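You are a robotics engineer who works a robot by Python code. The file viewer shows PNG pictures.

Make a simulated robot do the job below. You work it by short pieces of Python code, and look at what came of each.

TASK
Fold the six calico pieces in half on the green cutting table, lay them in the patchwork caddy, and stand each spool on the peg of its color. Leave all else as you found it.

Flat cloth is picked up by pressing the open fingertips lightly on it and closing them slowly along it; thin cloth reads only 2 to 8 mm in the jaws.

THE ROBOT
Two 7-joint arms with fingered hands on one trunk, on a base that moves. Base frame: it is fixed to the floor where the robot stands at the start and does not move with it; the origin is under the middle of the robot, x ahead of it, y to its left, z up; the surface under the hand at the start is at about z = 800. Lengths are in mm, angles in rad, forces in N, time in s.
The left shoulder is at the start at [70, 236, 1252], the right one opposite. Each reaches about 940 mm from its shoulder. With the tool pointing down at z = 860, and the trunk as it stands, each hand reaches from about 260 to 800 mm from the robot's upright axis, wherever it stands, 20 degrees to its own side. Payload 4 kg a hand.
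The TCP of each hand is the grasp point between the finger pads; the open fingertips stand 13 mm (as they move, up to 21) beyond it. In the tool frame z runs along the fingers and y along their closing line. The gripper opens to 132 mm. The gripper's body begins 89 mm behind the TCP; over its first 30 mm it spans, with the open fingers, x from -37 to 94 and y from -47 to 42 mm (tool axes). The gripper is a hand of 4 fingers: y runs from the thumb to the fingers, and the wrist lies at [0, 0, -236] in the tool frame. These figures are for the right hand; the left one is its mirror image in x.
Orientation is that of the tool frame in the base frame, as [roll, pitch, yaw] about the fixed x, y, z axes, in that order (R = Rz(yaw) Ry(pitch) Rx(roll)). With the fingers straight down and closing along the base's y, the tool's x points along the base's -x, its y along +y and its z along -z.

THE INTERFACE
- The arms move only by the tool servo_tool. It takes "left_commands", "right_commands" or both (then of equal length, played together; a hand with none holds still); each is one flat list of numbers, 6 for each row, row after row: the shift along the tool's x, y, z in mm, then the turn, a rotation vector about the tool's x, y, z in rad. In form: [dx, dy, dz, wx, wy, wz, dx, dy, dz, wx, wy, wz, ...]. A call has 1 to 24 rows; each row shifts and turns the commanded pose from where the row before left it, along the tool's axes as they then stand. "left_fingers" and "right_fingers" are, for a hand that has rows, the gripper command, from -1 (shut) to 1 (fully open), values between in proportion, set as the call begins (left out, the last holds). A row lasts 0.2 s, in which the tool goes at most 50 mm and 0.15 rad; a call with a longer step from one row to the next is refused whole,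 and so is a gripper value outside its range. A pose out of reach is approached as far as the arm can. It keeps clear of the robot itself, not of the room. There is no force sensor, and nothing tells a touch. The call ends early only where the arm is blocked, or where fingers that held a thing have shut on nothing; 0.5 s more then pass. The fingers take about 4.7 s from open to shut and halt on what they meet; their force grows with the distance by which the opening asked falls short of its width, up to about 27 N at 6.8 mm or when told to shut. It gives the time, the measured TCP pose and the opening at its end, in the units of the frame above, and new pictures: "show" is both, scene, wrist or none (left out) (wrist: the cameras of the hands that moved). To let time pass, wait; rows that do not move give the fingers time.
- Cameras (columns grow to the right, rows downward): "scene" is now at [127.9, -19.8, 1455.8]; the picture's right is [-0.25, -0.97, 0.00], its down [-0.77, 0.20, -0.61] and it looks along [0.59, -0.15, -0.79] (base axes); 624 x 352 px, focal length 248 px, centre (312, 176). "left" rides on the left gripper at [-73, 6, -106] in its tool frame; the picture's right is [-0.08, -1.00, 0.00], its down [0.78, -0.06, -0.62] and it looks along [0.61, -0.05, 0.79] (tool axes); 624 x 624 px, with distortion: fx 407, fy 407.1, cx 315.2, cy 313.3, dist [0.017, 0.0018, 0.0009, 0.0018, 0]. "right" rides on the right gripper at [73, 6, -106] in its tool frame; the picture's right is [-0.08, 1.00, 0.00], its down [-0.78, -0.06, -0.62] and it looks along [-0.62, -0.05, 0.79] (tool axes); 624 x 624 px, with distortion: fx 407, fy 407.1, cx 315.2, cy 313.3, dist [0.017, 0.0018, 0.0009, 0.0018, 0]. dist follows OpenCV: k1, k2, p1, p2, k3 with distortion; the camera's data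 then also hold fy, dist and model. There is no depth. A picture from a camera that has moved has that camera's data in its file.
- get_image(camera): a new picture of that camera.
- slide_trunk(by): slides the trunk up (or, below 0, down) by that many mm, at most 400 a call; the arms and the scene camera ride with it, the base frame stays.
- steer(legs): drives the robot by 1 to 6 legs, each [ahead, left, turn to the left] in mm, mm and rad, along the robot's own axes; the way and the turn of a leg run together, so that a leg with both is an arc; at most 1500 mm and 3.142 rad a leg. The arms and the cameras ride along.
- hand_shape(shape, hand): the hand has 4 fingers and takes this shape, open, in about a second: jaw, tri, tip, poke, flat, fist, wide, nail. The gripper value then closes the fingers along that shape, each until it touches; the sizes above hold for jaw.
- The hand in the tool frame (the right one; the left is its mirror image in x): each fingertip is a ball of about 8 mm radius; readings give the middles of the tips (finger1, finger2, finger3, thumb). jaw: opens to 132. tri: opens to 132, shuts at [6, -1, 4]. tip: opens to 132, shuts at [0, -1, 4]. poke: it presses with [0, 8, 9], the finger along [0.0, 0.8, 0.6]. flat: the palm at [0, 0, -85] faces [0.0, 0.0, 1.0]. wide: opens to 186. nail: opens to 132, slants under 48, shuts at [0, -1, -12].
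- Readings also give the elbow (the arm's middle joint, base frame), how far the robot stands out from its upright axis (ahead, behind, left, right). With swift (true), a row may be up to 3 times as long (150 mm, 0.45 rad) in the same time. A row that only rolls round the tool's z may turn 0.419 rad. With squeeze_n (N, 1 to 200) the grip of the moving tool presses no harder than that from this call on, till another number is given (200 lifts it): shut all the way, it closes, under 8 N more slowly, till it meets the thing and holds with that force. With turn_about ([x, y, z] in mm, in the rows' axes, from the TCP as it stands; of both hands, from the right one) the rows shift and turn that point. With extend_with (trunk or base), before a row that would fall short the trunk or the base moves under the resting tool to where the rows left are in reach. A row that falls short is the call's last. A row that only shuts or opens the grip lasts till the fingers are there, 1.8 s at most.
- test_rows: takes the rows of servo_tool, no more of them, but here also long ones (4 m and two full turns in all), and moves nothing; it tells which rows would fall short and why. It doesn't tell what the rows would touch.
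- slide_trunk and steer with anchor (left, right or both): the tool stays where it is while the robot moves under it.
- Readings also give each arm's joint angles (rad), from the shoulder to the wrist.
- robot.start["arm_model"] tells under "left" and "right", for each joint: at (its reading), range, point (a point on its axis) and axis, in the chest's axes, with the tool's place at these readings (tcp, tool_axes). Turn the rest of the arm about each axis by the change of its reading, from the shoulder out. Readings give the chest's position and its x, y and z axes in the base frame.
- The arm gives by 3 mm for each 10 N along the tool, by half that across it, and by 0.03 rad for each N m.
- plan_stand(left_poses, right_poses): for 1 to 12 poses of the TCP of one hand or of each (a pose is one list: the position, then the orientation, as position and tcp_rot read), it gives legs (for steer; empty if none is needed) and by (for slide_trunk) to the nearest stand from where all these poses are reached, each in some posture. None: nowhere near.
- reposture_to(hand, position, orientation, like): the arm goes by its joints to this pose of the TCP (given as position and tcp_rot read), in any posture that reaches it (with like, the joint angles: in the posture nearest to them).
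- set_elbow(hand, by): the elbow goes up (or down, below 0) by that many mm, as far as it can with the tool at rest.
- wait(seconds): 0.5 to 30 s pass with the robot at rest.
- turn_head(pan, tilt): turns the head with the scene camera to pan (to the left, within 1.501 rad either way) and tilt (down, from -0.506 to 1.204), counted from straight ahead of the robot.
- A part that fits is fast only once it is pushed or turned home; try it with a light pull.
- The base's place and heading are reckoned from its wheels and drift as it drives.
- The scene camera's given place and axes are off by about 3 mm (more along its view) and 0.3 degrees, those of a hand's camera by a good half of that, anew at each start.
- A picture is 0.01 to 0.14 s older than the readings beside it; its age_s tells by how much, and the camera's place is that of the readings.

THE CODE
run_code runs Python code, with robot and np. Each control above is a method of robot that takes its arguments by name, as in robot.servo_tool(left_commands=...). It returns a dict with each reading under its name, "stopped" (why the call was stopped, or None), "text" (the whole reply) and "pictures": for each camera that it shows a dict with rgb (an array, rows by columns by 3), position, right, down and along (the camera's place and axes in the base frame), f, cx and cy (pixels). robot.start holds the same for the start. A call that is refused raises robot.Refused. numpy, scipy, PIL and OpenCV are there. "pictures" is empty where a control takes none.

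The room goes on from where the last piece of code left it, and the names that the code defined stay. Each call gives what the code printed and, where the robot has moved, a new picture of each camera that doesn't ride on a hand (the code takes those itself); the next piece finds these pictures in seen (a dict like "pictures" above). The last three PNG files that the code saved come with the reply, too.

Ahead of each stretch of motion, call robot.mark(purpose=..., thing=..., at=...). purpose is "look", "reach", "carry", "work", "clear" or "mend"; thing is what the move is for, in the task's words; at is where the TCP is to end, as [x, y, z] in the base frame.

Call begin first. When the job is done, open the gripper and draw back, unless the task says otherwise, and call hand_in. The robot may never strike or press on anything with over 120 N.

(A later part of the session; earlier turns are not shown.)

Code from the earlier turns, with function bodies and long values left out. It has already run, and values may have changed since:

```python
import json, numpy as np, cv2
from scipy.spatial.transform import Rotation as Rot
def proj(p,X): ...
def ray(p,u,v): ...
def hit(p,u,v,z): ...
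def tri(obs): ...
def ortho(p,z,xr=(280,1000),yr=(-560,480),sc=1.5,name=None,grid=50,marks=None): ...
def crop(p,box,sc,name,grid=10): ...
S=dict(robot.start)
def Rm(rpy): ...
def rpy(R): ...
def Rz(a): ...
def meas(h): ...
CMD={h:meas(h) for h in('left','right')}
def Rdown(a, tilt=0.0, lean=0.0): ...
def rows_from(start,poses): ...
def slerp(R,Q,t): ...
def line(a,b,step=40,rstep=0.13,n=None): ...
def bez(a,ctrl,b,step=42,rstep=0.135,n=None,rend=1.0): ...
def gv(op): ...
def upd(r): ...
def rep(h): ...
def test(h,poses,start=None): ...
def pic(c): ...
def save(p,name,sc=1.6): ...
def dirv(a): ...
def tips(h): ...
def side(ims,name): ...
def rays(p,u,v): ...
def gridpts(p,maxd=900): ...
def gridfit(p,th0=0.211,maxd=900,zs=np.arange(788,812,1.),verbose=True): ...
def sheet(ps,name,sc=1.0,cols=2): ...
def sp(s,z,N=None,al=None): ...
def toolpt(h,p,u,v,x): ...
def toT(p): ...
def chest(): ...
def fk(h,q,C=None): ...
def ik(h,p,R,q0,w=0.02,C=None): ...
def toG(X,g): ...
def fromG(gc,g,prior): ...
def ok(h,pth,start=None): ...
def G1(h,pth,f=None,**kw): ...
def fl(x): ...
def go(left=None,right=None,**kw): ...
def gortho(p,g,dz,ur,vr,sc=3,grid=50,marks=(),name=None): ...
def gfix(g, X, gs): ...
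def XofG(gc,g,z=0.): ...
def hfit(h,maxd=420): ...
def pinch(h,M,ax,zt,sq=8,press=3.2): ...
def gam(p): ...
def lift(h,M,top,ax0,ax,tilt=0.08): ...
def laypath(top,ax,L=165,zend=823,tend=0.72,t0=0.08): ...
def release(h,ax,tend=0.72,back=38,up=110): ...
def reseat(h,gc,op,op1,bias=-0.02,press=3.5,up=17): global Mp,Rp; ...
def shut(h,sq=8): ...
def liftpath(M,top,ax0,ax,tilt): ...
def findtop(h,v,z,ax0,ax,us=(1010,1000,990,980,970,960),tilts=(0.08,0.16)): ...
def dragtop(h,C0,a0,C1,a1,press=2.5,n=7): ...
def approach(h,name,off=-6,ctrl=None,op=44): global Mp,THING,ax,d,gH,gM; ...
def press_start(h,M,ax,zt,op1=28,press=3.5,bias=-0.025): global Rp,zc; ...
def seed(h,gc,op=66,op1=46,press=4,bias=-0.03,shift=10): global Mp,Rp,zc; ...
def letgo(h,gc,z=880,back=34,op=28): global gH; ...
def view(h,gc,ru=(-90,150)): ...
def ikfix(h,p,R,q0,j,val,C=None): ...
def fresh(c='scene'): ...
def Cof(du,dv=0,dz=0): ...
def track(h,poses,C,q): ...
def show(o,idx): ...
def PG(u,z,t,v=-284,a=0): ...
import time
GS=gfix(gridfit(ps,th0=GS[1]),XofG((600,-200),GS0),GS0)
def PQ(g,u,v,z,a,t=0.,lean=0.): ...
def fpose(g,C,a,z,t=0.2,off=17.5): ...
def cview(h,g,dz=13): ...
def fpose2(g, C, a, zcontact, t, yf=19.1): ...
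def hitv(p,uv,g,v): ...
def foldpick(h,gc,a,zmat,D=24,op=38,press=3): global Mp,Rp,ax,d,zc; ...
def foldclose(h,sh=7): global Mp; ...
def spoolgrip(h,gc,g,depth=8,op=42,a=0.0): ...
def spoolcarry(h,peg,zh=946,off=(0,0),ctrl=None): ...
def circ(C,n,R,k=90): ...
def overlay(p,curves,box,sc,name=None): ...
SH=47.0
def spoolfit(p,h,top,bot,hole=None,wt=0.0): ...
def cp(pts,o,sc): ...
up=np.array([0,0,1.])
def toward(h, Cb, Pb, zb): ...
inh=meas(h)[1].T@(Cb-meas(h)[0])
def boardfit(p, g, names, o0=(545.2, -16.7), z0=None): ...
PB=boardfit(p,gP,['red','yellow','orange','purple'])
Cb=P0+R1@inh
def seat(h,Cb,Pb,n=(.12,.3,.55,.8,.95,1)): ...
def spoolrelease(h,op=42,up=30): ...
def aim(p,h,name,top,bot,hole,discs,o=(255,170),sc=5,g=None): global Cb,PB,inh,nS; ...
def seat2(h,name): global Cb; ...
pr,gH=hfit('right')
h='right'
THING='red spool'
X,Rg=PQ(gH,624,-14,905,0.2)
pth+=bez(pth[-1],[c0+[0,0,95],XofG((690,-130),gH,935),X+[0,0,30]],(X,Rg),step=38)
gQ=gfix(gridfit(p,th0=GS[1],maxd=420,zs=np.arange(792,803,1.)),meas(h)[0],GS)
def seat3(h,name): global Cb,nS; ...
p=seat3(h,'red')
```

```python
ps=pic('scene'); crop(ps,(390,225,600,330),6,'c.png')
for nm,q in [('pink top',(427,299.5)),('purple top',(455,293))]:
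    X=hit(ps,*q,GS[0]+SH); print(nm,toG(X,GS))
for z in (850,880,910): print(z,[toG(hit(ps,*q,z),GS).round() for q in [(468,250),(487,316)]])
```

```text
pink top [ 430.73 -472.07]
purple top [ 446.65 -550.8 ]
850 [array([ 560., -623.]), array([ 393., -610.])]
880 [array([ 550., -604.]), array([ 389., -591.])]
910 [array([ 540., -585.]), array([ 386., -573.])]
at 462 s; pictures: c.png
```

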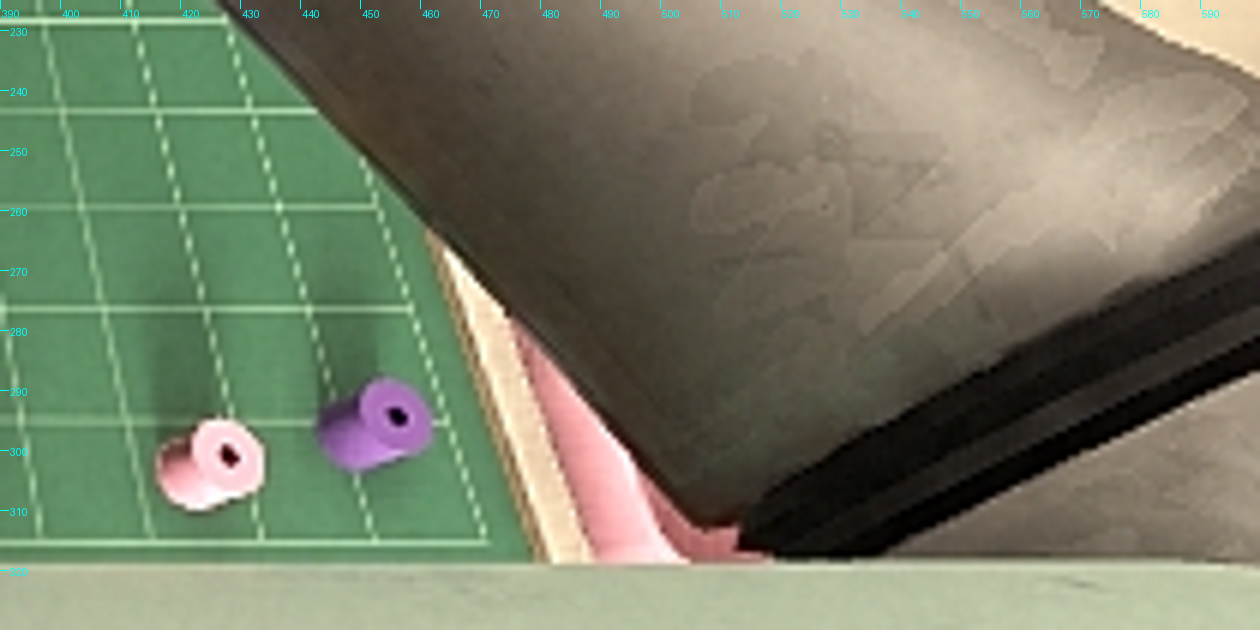

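```python
for nm,q in [('pink top',(390+229/6,225+455/6)),('purple top',(390+398/6,225+416/6))]:
    X=hit(ps,*q,GS[0]+SH); print(nm,toG(X,GS))
print('bin bottom edge',toG(hit(ps,390+590/6,225+555/6,GS[0]),GS), 'rim',[toG(hit(ps,390+665/6,225+530/6,z),GS).round() for z in (840,860,880)])
c0,R0=CMD[h]
for a in (0.0,-0.2):
    X,Rg=PQ(gH,442,-552,886,a)
    pth=[(c0+[0,0,10],R0),(c0+[0,0,30],R0)]
    pth+=bez(pth[-1],[c0+[0,0,85],XofG((520,-400),gH,950),X+[0,0,45]],(X,Rg),step=42)
    print([(toG(a_,gH).round().tolist(),round(a_[2])) for a_,_ in pth]); print(ok(h,pth+[(X-[0,0,48],Rg)]))
    o=track(h,pth+[(X-[0,0,48],Rg)],chest(),np.array(S['right_joint angles'])); show(o,[0,5,10,len(o)-2,len(o)-1])
```

```text
pink top [ 427.58 -474.28]
purple top [ 443.41 -553.26]
bin bottom edge [ 394.73 -645.63] rim [array([ 400., -654.]), array([ 397., -641.]), array([ 395., -627.])]
[([626.0, -20.0], 874), ([626.0, -20.0], 894), ([618.0, -49.0], 916), ([607.0, -86.0], 925), ([596.0, -123.0], 930), ([584.0, -160.0], 934), ([572.0, -198.0], 936), ([560.0, -235.0], 938), ([548.0, -272.0], 938), ([535.0, -309.0], 938), ([523.0, -346.0], 937), ([510.0, -383.0], 935), ([496.0, -420.0], 932), ([482.0, -456.0], 928), ([468.0, -492.0], 922), ([453.0, -527.0], 911), ([442.0, -552.0], 886)]
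True
   0 [ 1.4  -0.29 -1.97  1.15 -1.19  0.03 -0.29] 0.0 0.0 elbow [ 578. -275.] 1295
   5 [ 1.52  0.16 -1.88  1.85 -1.27 -0.11 -0.03] 0.0 0.0 elbow [ 607. -427.] 1334
   10 [ 1.56  0.72 -2.01  2.33 -1.24 -0.29 -0.08] 0.0 0.0 elbow [ 540. -611.] 1344
   16 [ 1.49  1.56 -2.2   2.33 -1.   -0.47 -0.93] 0.0 0.0 elbow [ 289. -751.] 1341
   17 [ 1.38  1.45 -2.27  2.21 -0.8  -0.5  -1.  ] 0.0 0.0 elbow [ 321. -746.] 1329
[([626.0, -20.0], 874), ([626.0, -20.0], 894), ([618.0, -49.0], 916), ([607.0, -86.0], 925), ([596.0, -123.0], 930), ([584.0, -160.0], 934), ([572.0, -198.0], 936), ([560.0, -235.0], 938), ([548.0, -272.0], 938), ([535.0, -309.0], 938), ([523.0, -346.0], 937), ([510.0, -383.0], 935), ([496.0, -420.0], 932), ([482.0, -456.0], 928), ([468.0, -492.0], 922), ([453.0, -527.0], 911), ([442.0, -552.0], 886)]
True
   0 [ 1.4  -0.29 -1.97  1.15 -1.19  0.03 -0.29] 0.0 0.0 elbow [ 578. -275.] 1295
   5 [ 1.52  0.16 -1.88  1.85 -1.27 -0.11  0.02] 0.0 0.0 elbow [ 607. -428.] 1332
   10 [ 1.54  0.73 -1.99  2.33 -1.25 -0.3   0.04] 0.0 0.0 elbow [ 539. -612.] 1341
   16 [ 1.47  1.56 -2.18  2.33 -1.01 -0.47 -0.73] 0.0 0.0 elbow [ 289. -751.] 1341
   17 [ 1.36  1.45 -2.25  2.21 -0.8  -0.5  -0.8 ] 0.0 0.0 elbow [ 320. -746.] 1329
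at 462 s; pictures: scene
```

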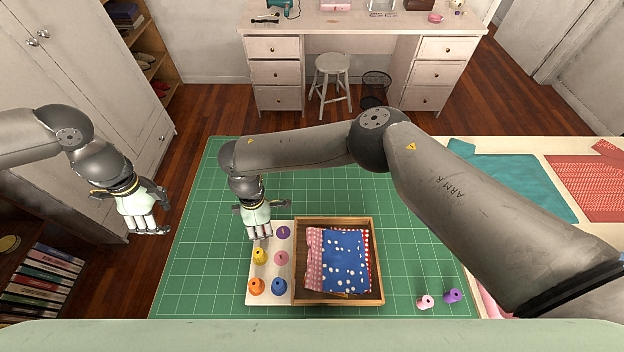

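```python
c0,R0=CMD[h]; X,Rg=PQ(gH,442,-553,886,0.0)
pth=[(c0+[0,0,10],R0),(c0+[0,0,30],R0)]
pth+=bez(pth[-1],[c0+[0,0,70],XofG((570,-400),gH,925),XofG((455,-545),gH,915)],(X,Rg),step=42)
o=track(h,pth,chest(),np.array(S['right_joint angles'])); print(max(a[0][3] for a in o))
assert ok(h,pth)
imr,_=spoolrelease(h); save(imr,'rel.png',1.2)
THING='purple spool'
robot.mark(purpose='reach',thing=THING,at=fl(X-[0,0,48]))
G1(h,pth); time.sleep(0.3)
p,gH=hfit(h); print(toG(meas(h)[0],gH)); save(p,'right.png',1.4)
gortho(p,gH,SH,(400,480),(-590,-510),7,grid=10,name='o1.png')
```

```text
2.3638394497578155
right t 467.1 pos [ 555.2 -418.3  886.6] err [-0.4 -0.9  0.6] roterr [-0. -0.  0.] open 41.8 stopped None
   tips [[23.5, 28.7, 6.2], [0.1, 29.2, 5.0], [-22.3, 29.2, 6.0], [0.2, -31.2, 2.7]] q [1.487, 1.559, -2.203, 2.34, -1.014, -0.478, -0.916]
n 6890 z,th,u0,v0 [797.59   0.22   9.65 -26.31] med res 0.44
[ 440.73 -553.2 ]
at 467 s; pictures: scene, rel.png, right.png, o1.png
```

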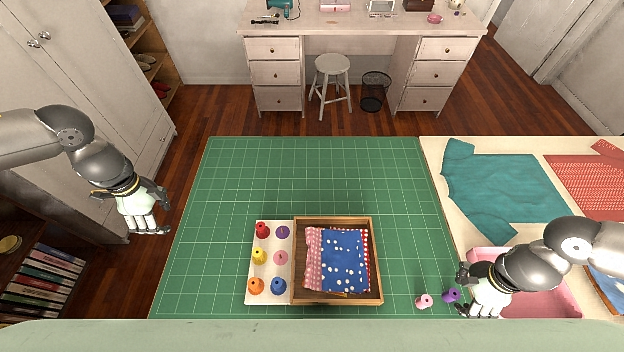

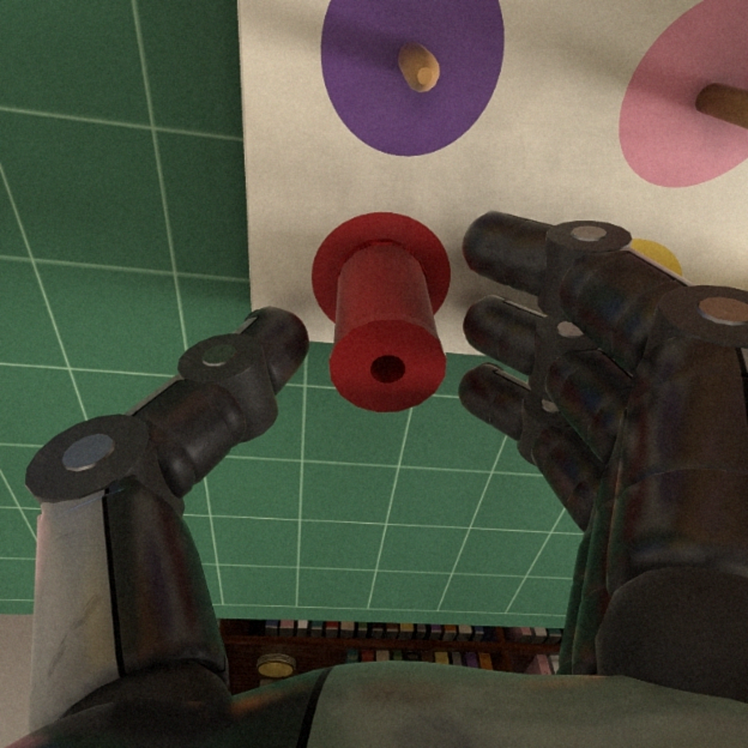

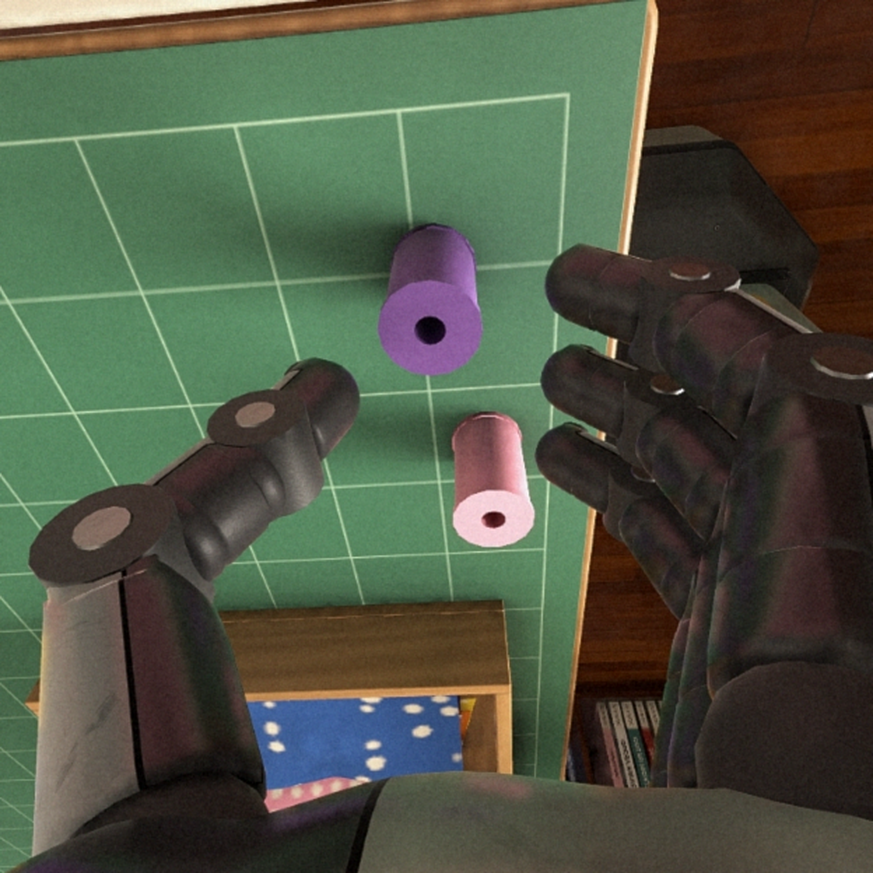

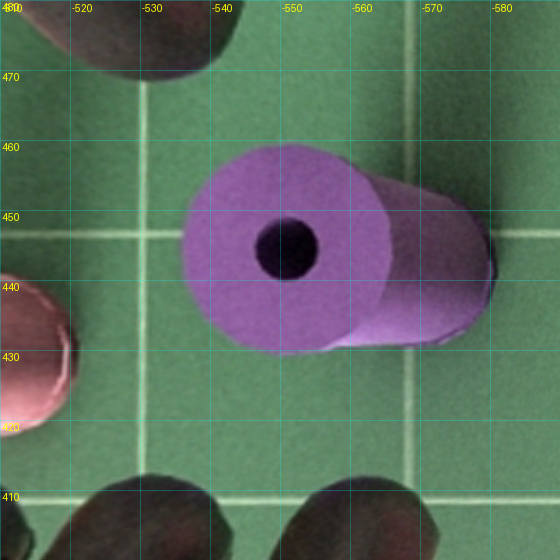

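```python
gortho(p,gH,SH,(390,470),(-510,-430),7,grid=10,name='o2.png'); gPu=gH.copy()
im0,im1=spoolgrip(h,(445.0,-551.0),gH,a=0.0)
```

```text
right t 470.4 pos [ 559.4 -413.7  839.7] err [0.1 0.6 1.1] roterr [-0.  0. -0.] open 23.2 stopped None
   tips [[22.9, 14.7, 4.5], [0.4, 22.9, 6.2], [-22.5, 13.6, 3.7], [1.2, -19.2, 3.0]] q [1.26, 1.447, -2.129, 2.224, -0.84, -0.518, -0.972]
at 470 s; pictures: scene, o2.png, right.png
```

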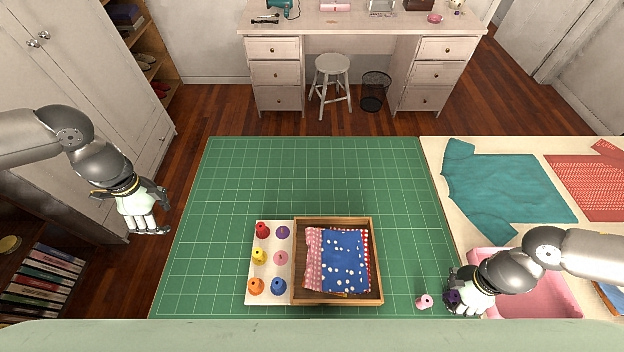

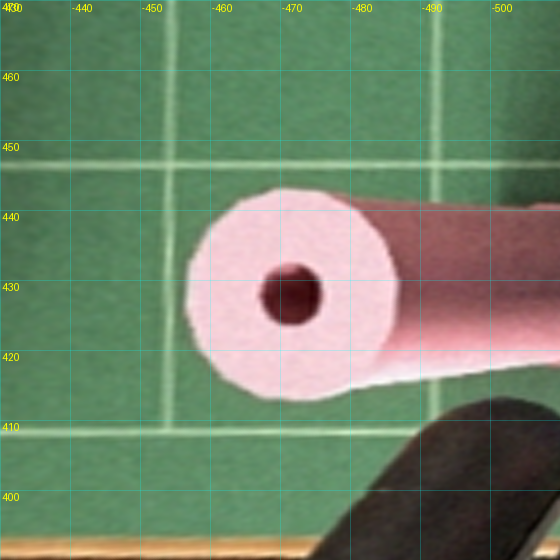

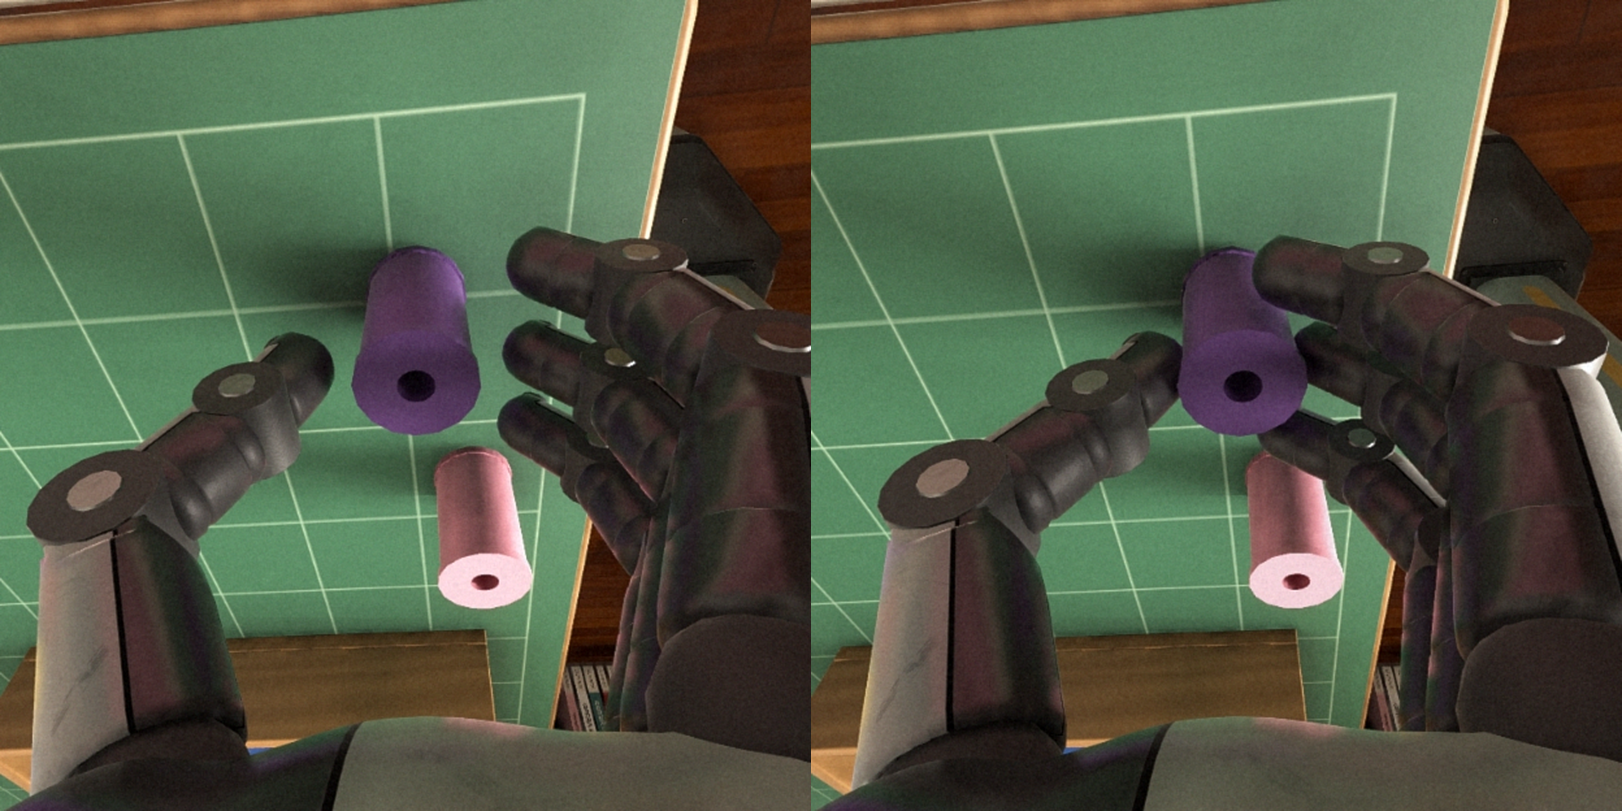

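```python
c0,R0=CMD[h]; X,Rg=PQ(gQ,625,-80,905,0.0)
pth=[(c0+[0,0,8],R0),(c0+[0,0,28],R0)]
pth+=bez(pth[-1],[XofG((470,-550),gH,935),XofG((600,-260),gH,935),X+[0,0,28]],(X,Rg),step=38)
print([(toG(a,gH).round().tolist(),round(a[2])) for a,_ in pth])
o=track(h,pth,chest(),np.array(S['right_joint angles'])); q4=max(a[0][3] for a in o); print(q4); assert q4<2.45
assert ok(h,pth+[(X-[0,0,20],Rg),(X-[0,0,44],Rg)])
robot.mark(purpose='carry',thing=THING,at=fl(np.r_[X[:2],863]))
G1(h,pth); time.sleep(0.3); p=pic(h); save(p,'right.png',1.6); crop(p,(250,170,380,350),5,'c.png')
```

```text
[([446.0, -550.0], 847), ([446.0, -550.0], 867), ([463.0, -531.0], 892), ([480.0, -500.0], 905), ([497.0, -467.0], 913), ([512.0, -433.0], 918), ([526.0, -399.0], 922), ([540.0, -364.0], 925), ([554.0, -329.0], 927), ([566.0, -293.0], 928), ([578.0, -258.0], 929), ([590.0, -222.0], 929), ([600.0, -186.0], 927), ([610.0, -149.0], 925), ([619.0, -113.0], 920), ([625.0, -81.0], 905)]
2.3557156274688382
right t 474.3 pos [632.1  83.4 904.1] err [ 0.2  1.1 -0.9] roterr [-0.01 -0.01 -0.01] open 23.2 stopped None
   tips [[23.3, 18.1, 5.0], [-0.2, 20.8, 4.9], [-22.6, 18.2, 4.5], [0.4, -23.3, 3.5]] q [1.468, -0.094, -1.908, 1.475, -1.243, -0.079, 0.017]
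at 474 s; pictures: scene, right.png, c.png
```

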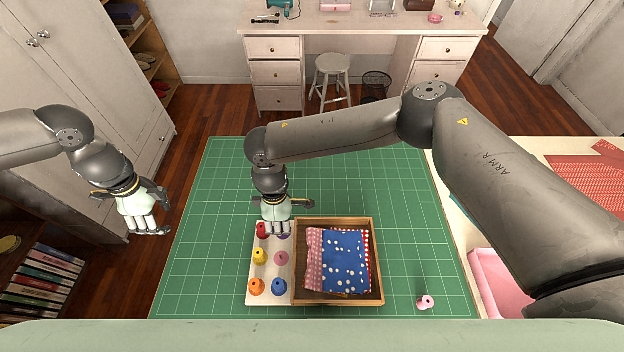

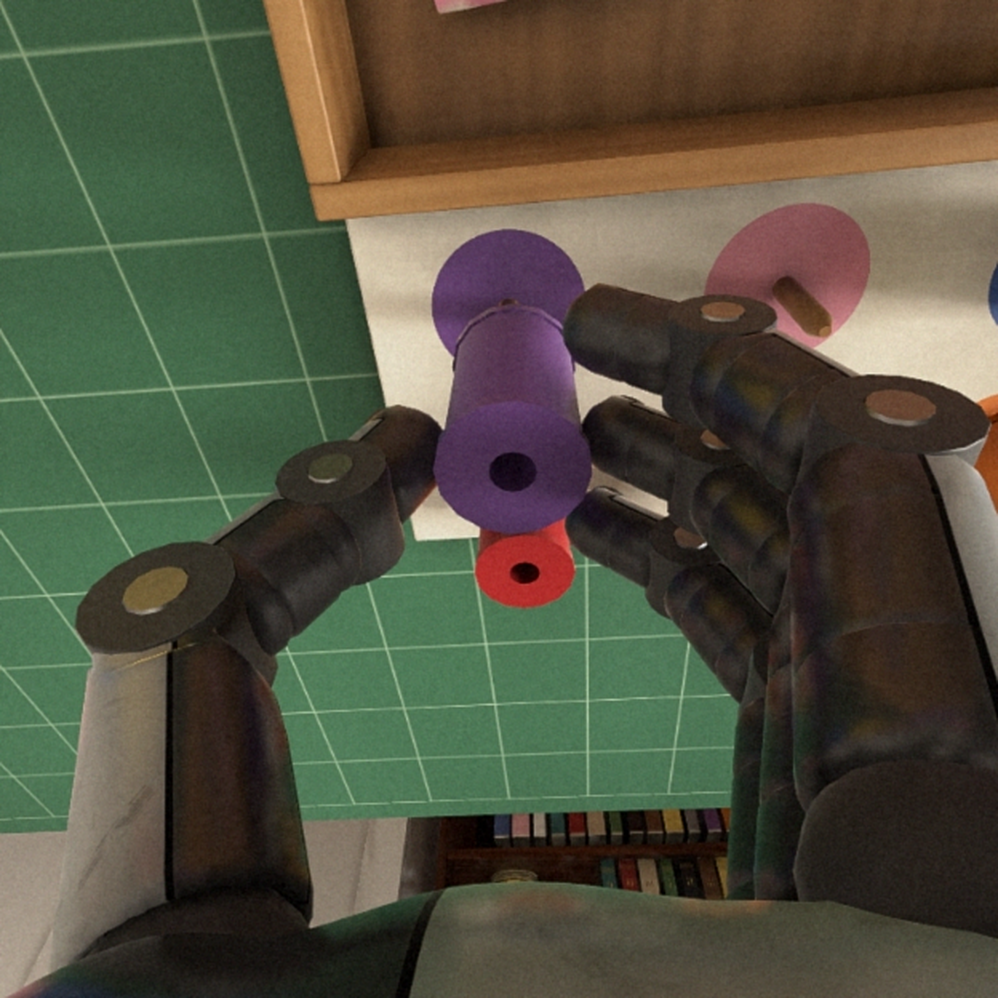

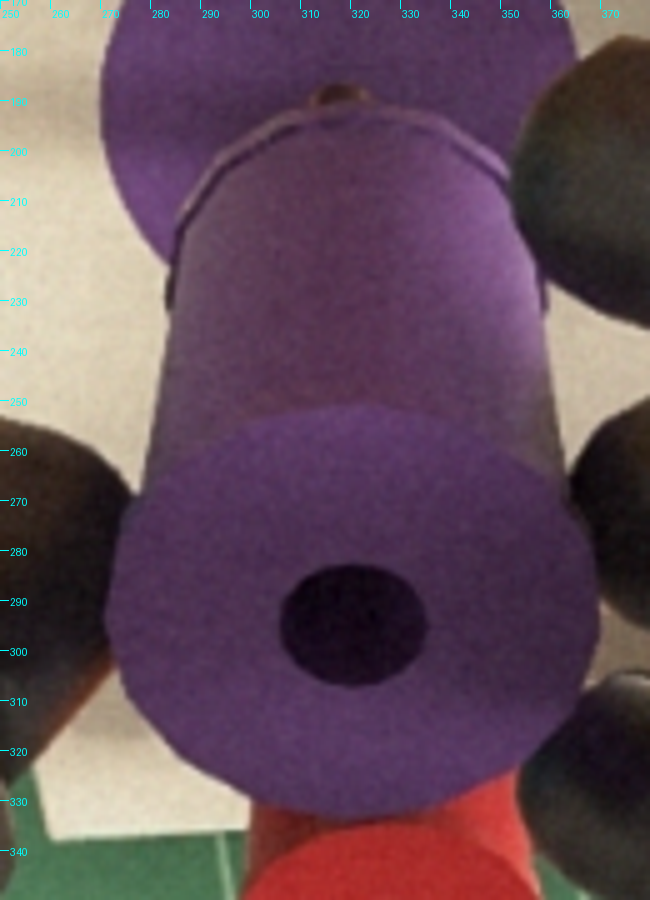

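```python
gQ2=gfix(gridfit(p,th0=GS[1],maxd=420,zs=np.arange(792,803,1.)),meas(h)[0],GS); print(gQ2)
aim(p,h,'purple',[(104,610),(122,522),(250,422),(360,403),(450,420),(590,545),(601,625),(580,700),(530,760),(450,802),(355,818),(265,803),(180,757),(125,690)],[(165,300),(176,215),(215,160),(275,115),(350,102),(435,113),(490,152),(548,300)],(354,625),['purple','pink'],o=(250,170),g=gQ2)
print(inh)
```

```text
n 7895 z,th,u0,v0 [797.39   0.22   9.8   21.61] med res 0.48
[797.39   0.22   9.8   21.61]
res 0.26 top in tool [ 3.3  1.6 -6.6] bottom in tool [ 2.3  2.1 40.4] tilt u,v [0.008, -0.015]
discs {'purple': 25, 'pink': 7} fit [544.584, -17.284, 823.228, 0.0, 22.761] med 0.04
bottom [623.16 -81.82] 863.685141327809 peg [624.5  -79.66] 823.2284217862295
[ 2.28  2.14 40.42]
at 474 s; pictures: c.png
```

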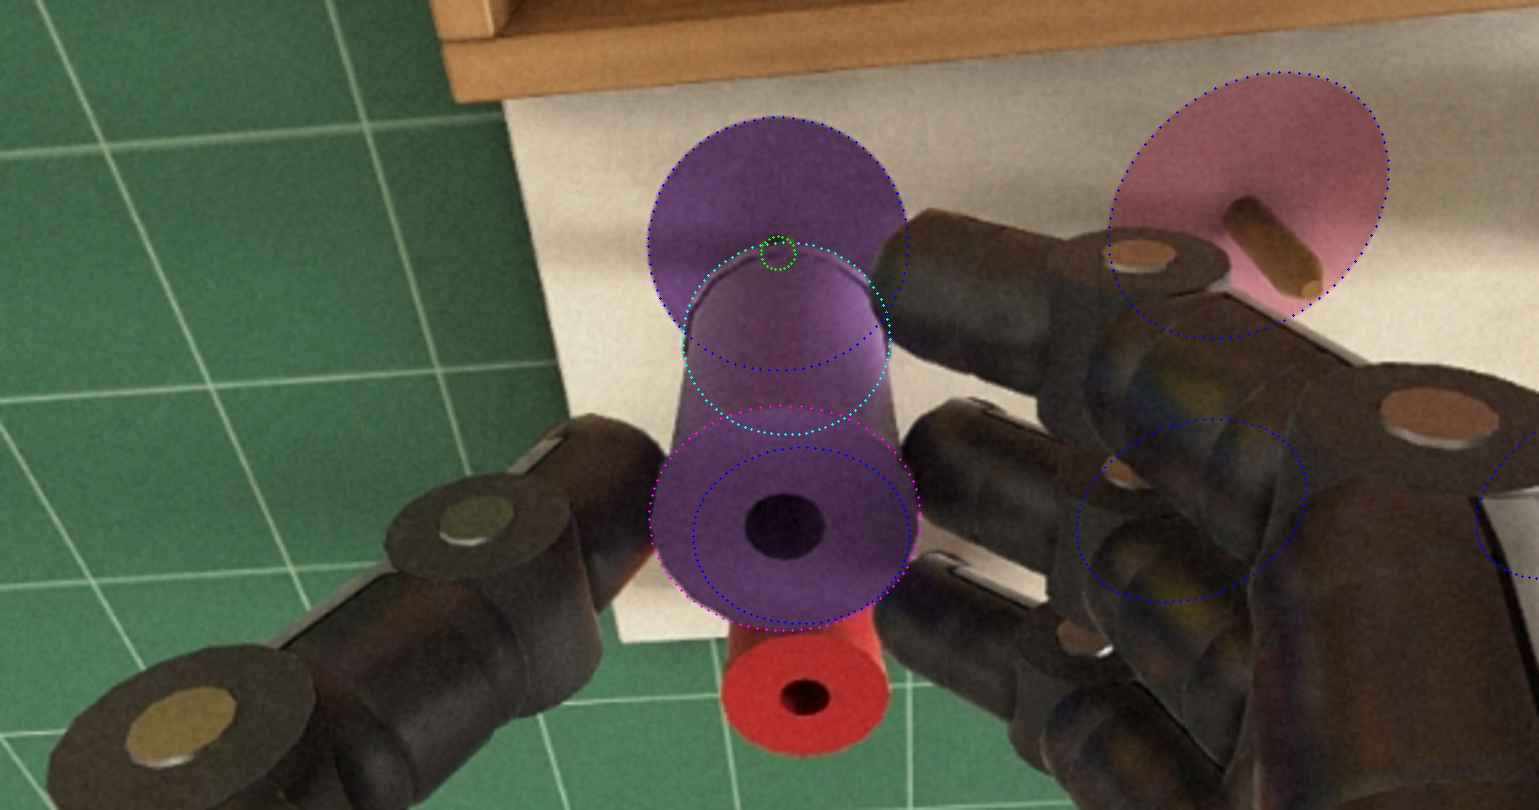

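```python
PBpink=PB['pink'].copy()
p=seat3(h,'purple')
```

```text
left over [ 0.63 -0.17] axis [ 0. -0.  1.]
right t 477.1 pos [632.4  86.  863.3] err [-0.5  0.9 -0.9] roterr [-0. -0. -0.] open 23.2 stopped None
   tips [[23.3, 18.1, 5.0], [-0.2, 20.8, 4.9], [-22.6, 18.2, 4.5], [0.4, -23.3, 3.5]] q [1.408, -0.136, -1.981, 1.384, -1.176, -0.103, -0.023]
at 477 s; pictures: scene, c.png
```

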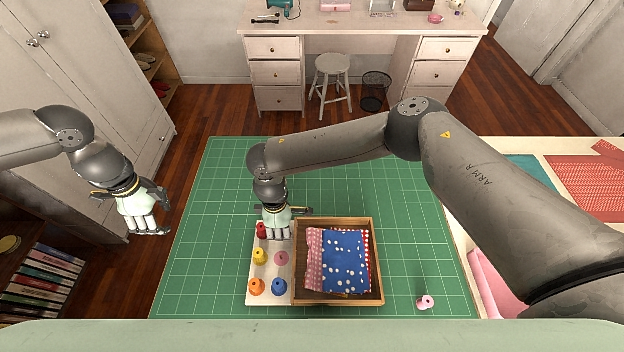

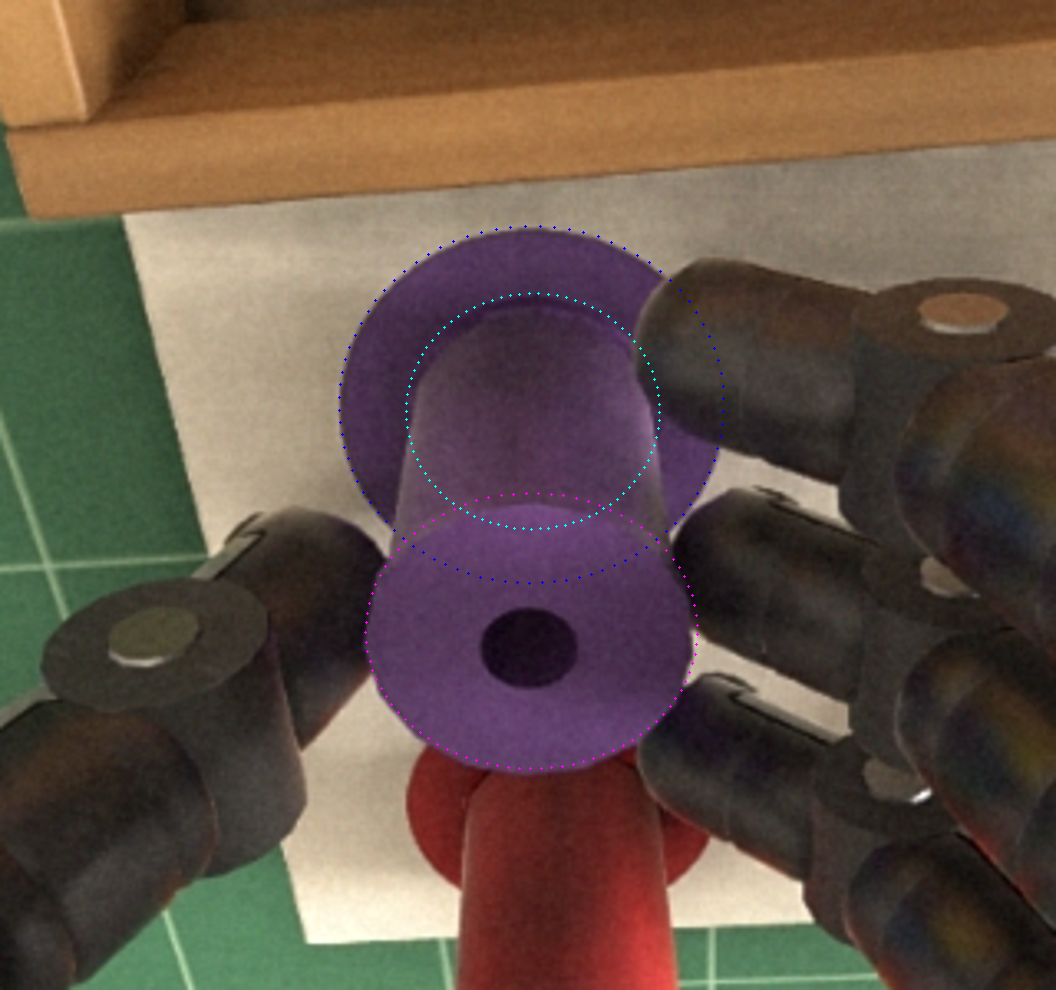

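```python
P0,R1=meas(h)
def ontool(px,py,xp):
    d=R1.T@ray(p,px,py); c=R1.T@(p['position']-P0); return (c+d*(xp-c[0])/d[0]).round(1)
print('finger1 knuckle',ontool(590/1.2,233/1.2,32),'2nd',ontool(722/1.2,310/1.2,33),'thumb knuckle',ontool(212/1.2,355/1.2,10),'2nd',ontool(88/1.2,452/1.2,11))
c0,R0=CMD[h]; X,Rg=PQ(gPu,428,-472,882,0.0)
pth=[(c0+[0,0,10],R0),(c0+[0,0,30],R0)]
pth+=bez(pth[-1],[c0+[0,0,55],XofG((560,-380),gH,905),XofG((445,-470),gH,900)],(X,Rg),step=42)
print([(toG(a,gH).round().tolist(),round(a[2])) for a,_ in pth])
o=track(h,pth,chest(),np.array(S['right_joint angles'])); print([round(a[0][3],2) for a in o])
print(ok(h,pth+[(X-[0,0,44],Rg)]))
```

```text
finger1 knuckle [32.  45.3 -9.3] 2nd [ 33.   52.9 -42.7] thumb knuckle [ 10.  -38.9 -12.4] 2nd [ 11.  -53.6 -43.1]
[([627.0, -79.0], 874), ([627.0, -79.0], 894), ([617.0, -116.0], 905), ([605.0, -156.0], 907), ([592.0, -195.0], 908), ([578.0, -234.0], 908), ([563.0, -272.0], 907), ([546.0, -310.0], 905), ([528.0, -346.0], 904), ([507.0, -382.0], 901), ([485.0, -417.0], 898), ([459.0, -448.0], 893), ([428.0, -472.0], 882)]
[np.float64(1.4), np.float64(1.44), np.float64(1.6), np.float64(1.74), np.float64(1.87), np.float64(1.99), np.float64(2.09), np.float64(2.18), np.float64(2.26), np.float64(2.32), np.float64(2.37), np.float64(2.41), np.float64(2.43)]
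True
at 477 s; pictures: scene
```

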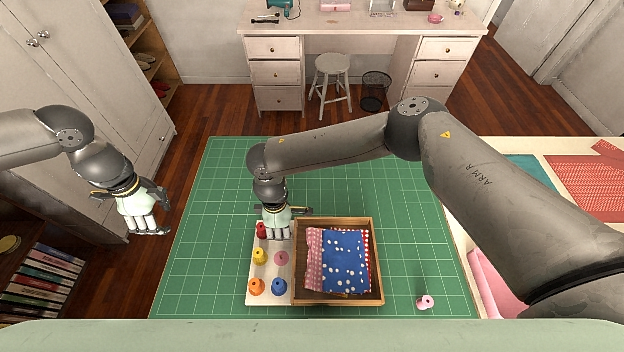

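```python
imr,_=spoolrelease(h); save(imr,'rel.png',1.2)
THING='pink spool'
robot.mark(purpose='reach',thing=THING,at=fl(X-[0,0,44]))
G1(h,pth); time.sleep(0.3)
p,gH=hfit(h); print(toG(meas(h)[0],gH)); save(p,'right.png',1.4)
gortho(p,gH,SH,(390,470),(-510,-430),7,grid=10,name='o1.png')
```

```text
right t 482.2 pos [ 523.9 -342.   882.4] err [-1.1 -0.2  0.4] roterr [-0.01 -0.01 -0.  ] open 40.8 stopped None
   tips [[22.9, 29.4, 5.5], [0.1, 28.9, 5.9], [-23.6, 28.8, 4.7], [-0.4, -31.0, 4.3]] q [1.342, 1.264, -2.15, 2.449, -1.049, -0.642, -0.529]
n 6863 z,th,u0,v0 [797.99   0.22   8.71 -27.88] med res 0.37
[ 427.11 -471.  ]
at 482 s; pictures: scene, rel.png, right.png, o1.png
```

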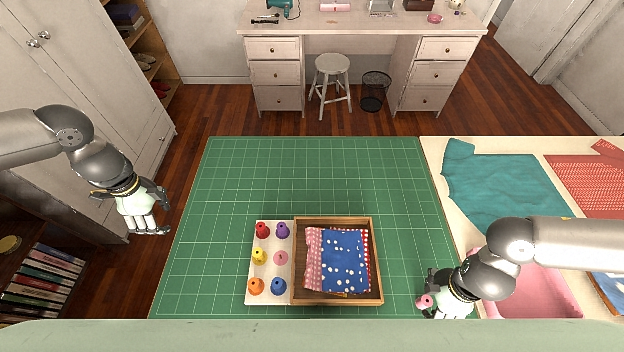

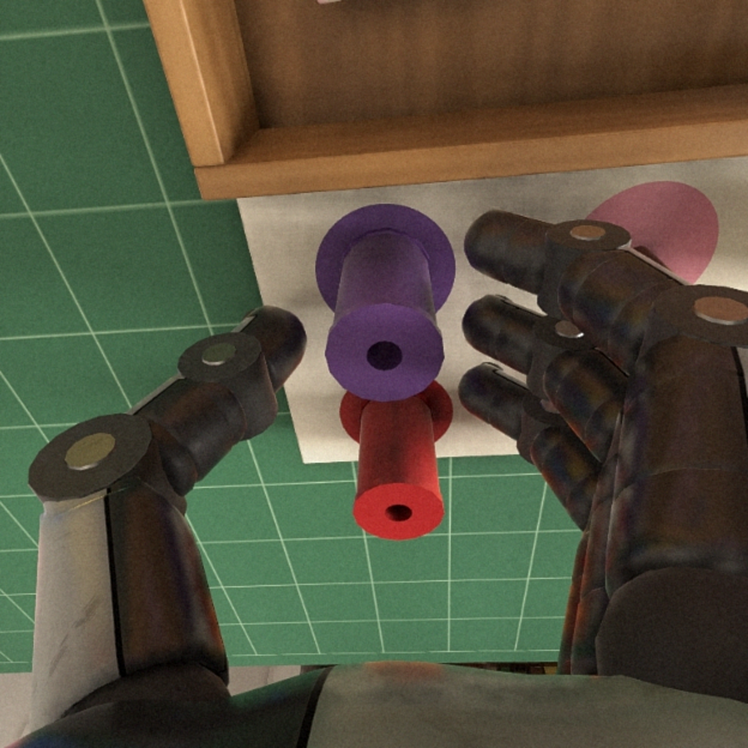

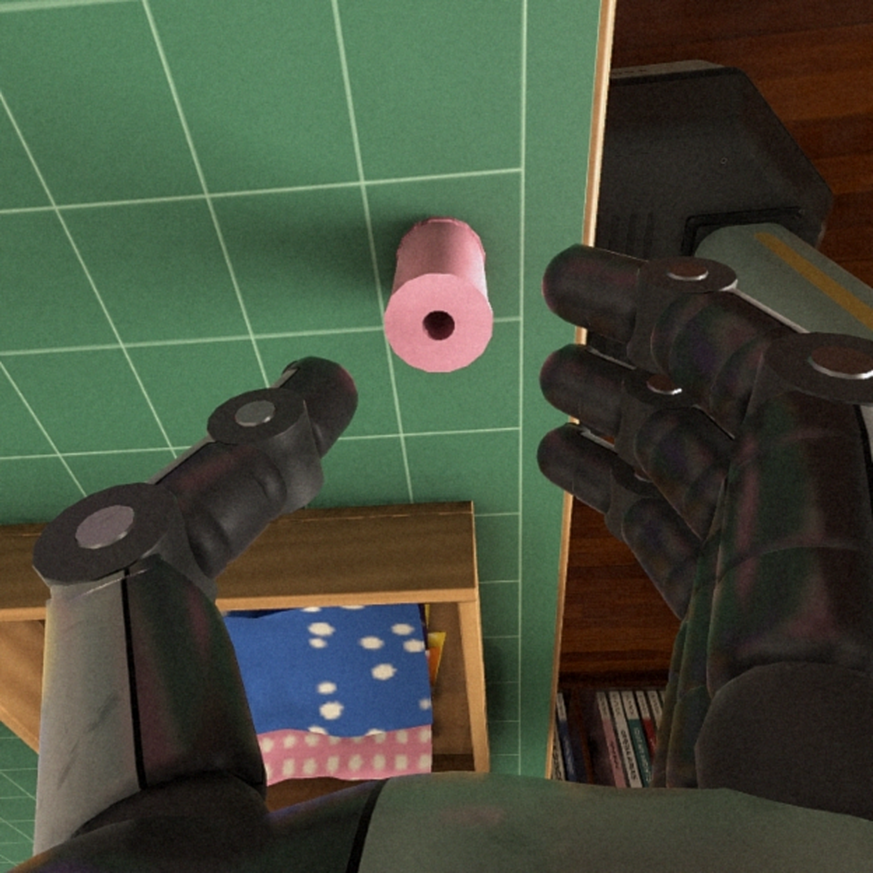

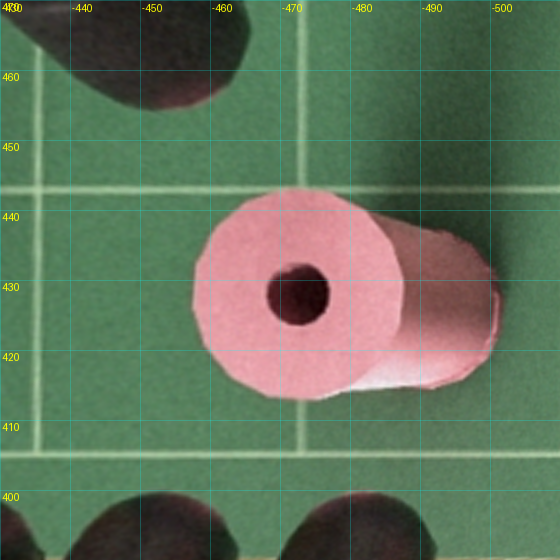

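```python
im0,im1=spoolgrip(h,(428.0,-473.3),gH,a=0.0)
```

```text
right t 484.7 pos [ 525.8 -343.9  838.9] err [-0.6 -0.  -0.1] roterr [-0.01 -0.   -0.  ] open 25.2 stopped None
   tips [[23.1, 17.3, 3.9], [-0.1, 23.0, 5.8], [-22.7, 19.1, 4.1], [0.2, -20.8, 2.9]] q [1.229, 1.223, -2.166, 2.328, -0.883, -0.682, -0.667]
at 485 s; pictures: scene, right.png
```

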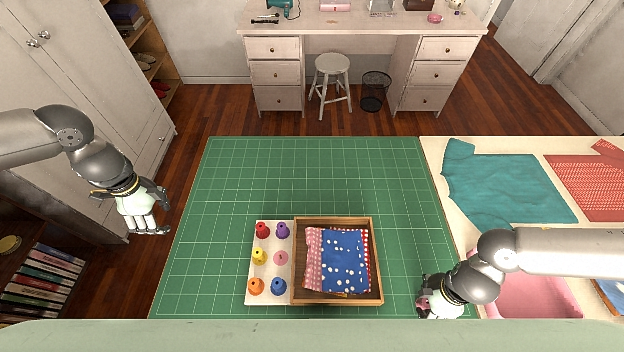

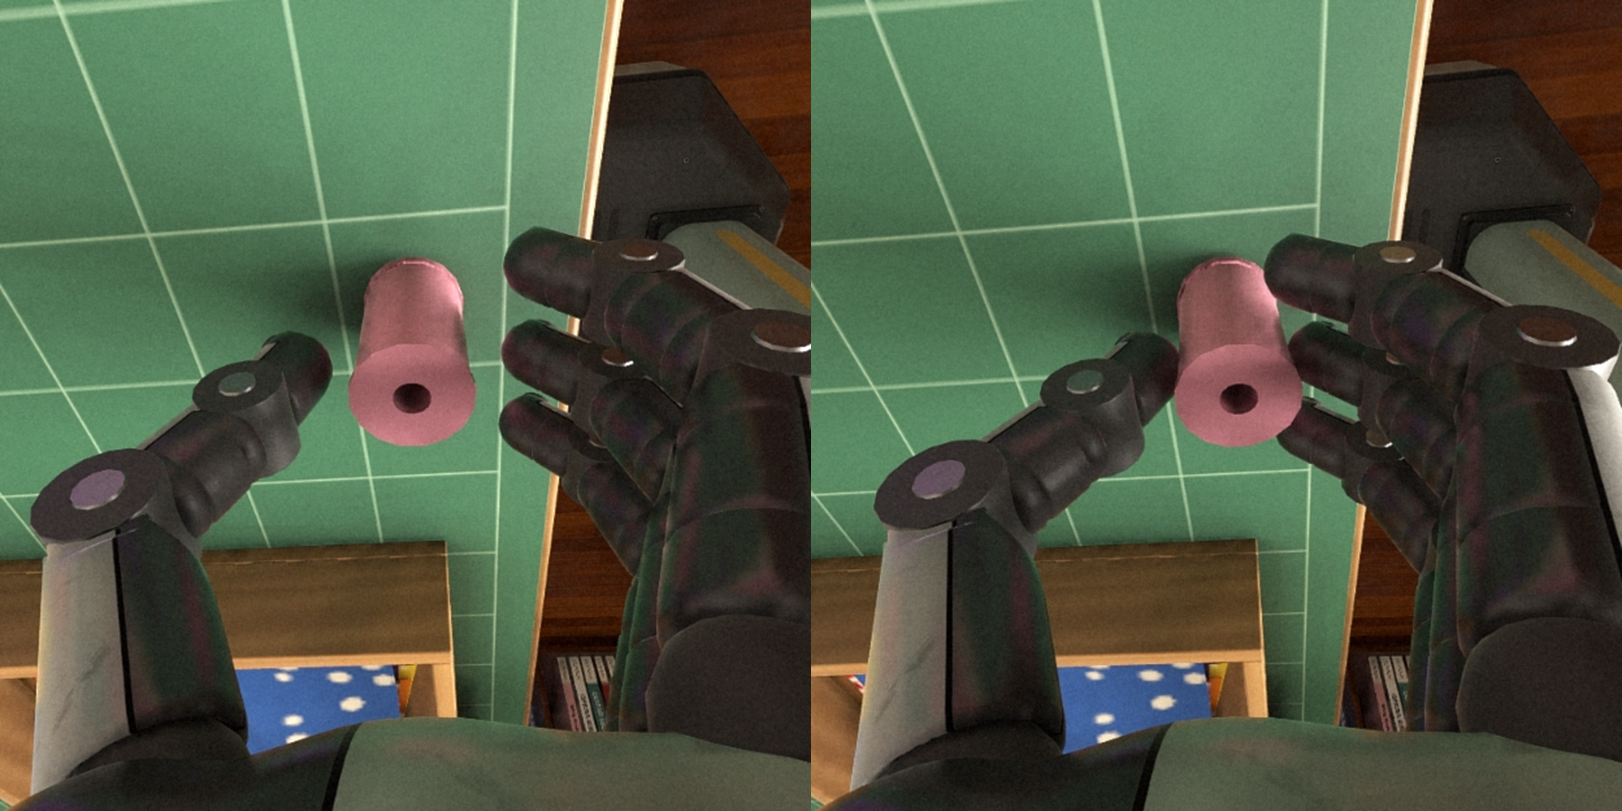

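```python
c0,R0=CMD[h]; X,Rg=PQ(gQ2,545,-80,905,0.0)
pth=[(c0+[0,0,8],R0),(c0+[0,0,24]+3*dirv(gH[1]),R0)]
pth+=bez(pth[-1],[XofG((490,-480),gH,935),XofG((560,-330),gH,925),X+[0,0,24]],(X,Rg),step=38)
print([(toG(a,gH).round().tolist(),round(a[2])) for a,_ in pth])
o=track(h,pth,chest(),np.array(S['right_joint angles'])); print([round(float(a[0][3]),2) for a in o])
print(ok(h,pth+[(X-[0,0,20],Rg),(X-[0,0,44],Rg)]))
ps=pic('scene'); print([toG(hit(ps,*q,848),GS).round() for q in [(384,304),(372,217)]])
```

```text
[([429.0, -473.0], 847), ([432.0, -473.0], 863), ([458.0, -466.0], 889), ([480.0, -441.0], 905), ([498.0, -409.0], 914), ([511.0, -374.0], 919), ([521.0, -338.0], 922), ([530.0, -301.0], 923), ([536.0, -264.0], 924), ([541.0, -227.0], 924), ([544.0, -190.0], 923), ([546.0, -152.0], 920), ([547.0, -115.0], 917), ([546.0, -81.0], 905)]
[2.34, 2.37, 2.39, 2.39, 2.37, 2.34, 2.3, 2.24, 2.18, 2.1, 2.01, 1.92, 1.81, 1.69]
True
[array([ 418., -358.]), array([ 665., -361.])]
at 485 s; pictures: scene
```

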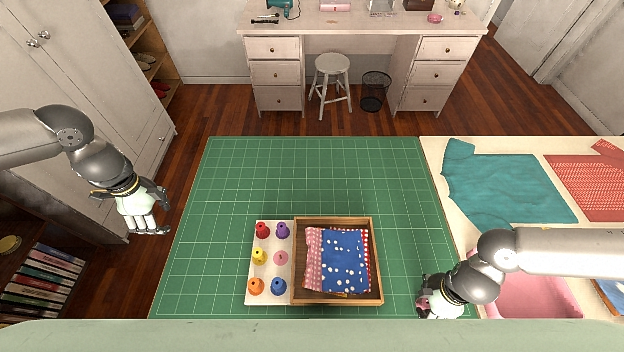

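```python
robot.mark(purpose='carry',thing=THING,at=fl(np.r_[X[:2],863]))
G1(h,pth); time.sleep(0.3); p=pic(h); save(p,'right.png',1.6); crop(p,(250,170,380,350),5,'c.png')
```

```text
right t 488.1 pos [553.   65.9 903.4] err [-1.1  0.8 -1.6] roterr [-0.   -0.01  0.  ] open 25.5 stopped None
   tips [[23.1, 17.3, 3.9], [-0.7, 22.3, 4.8], [-22.7, 19.1, 4.1], [0.2, -20.8, 2.9]] q [1.468, -0.113, -1.927, 1.721, -1.248, -0.161, 0.262]
at 488 s; pictures: scene, right.png, c.png
```

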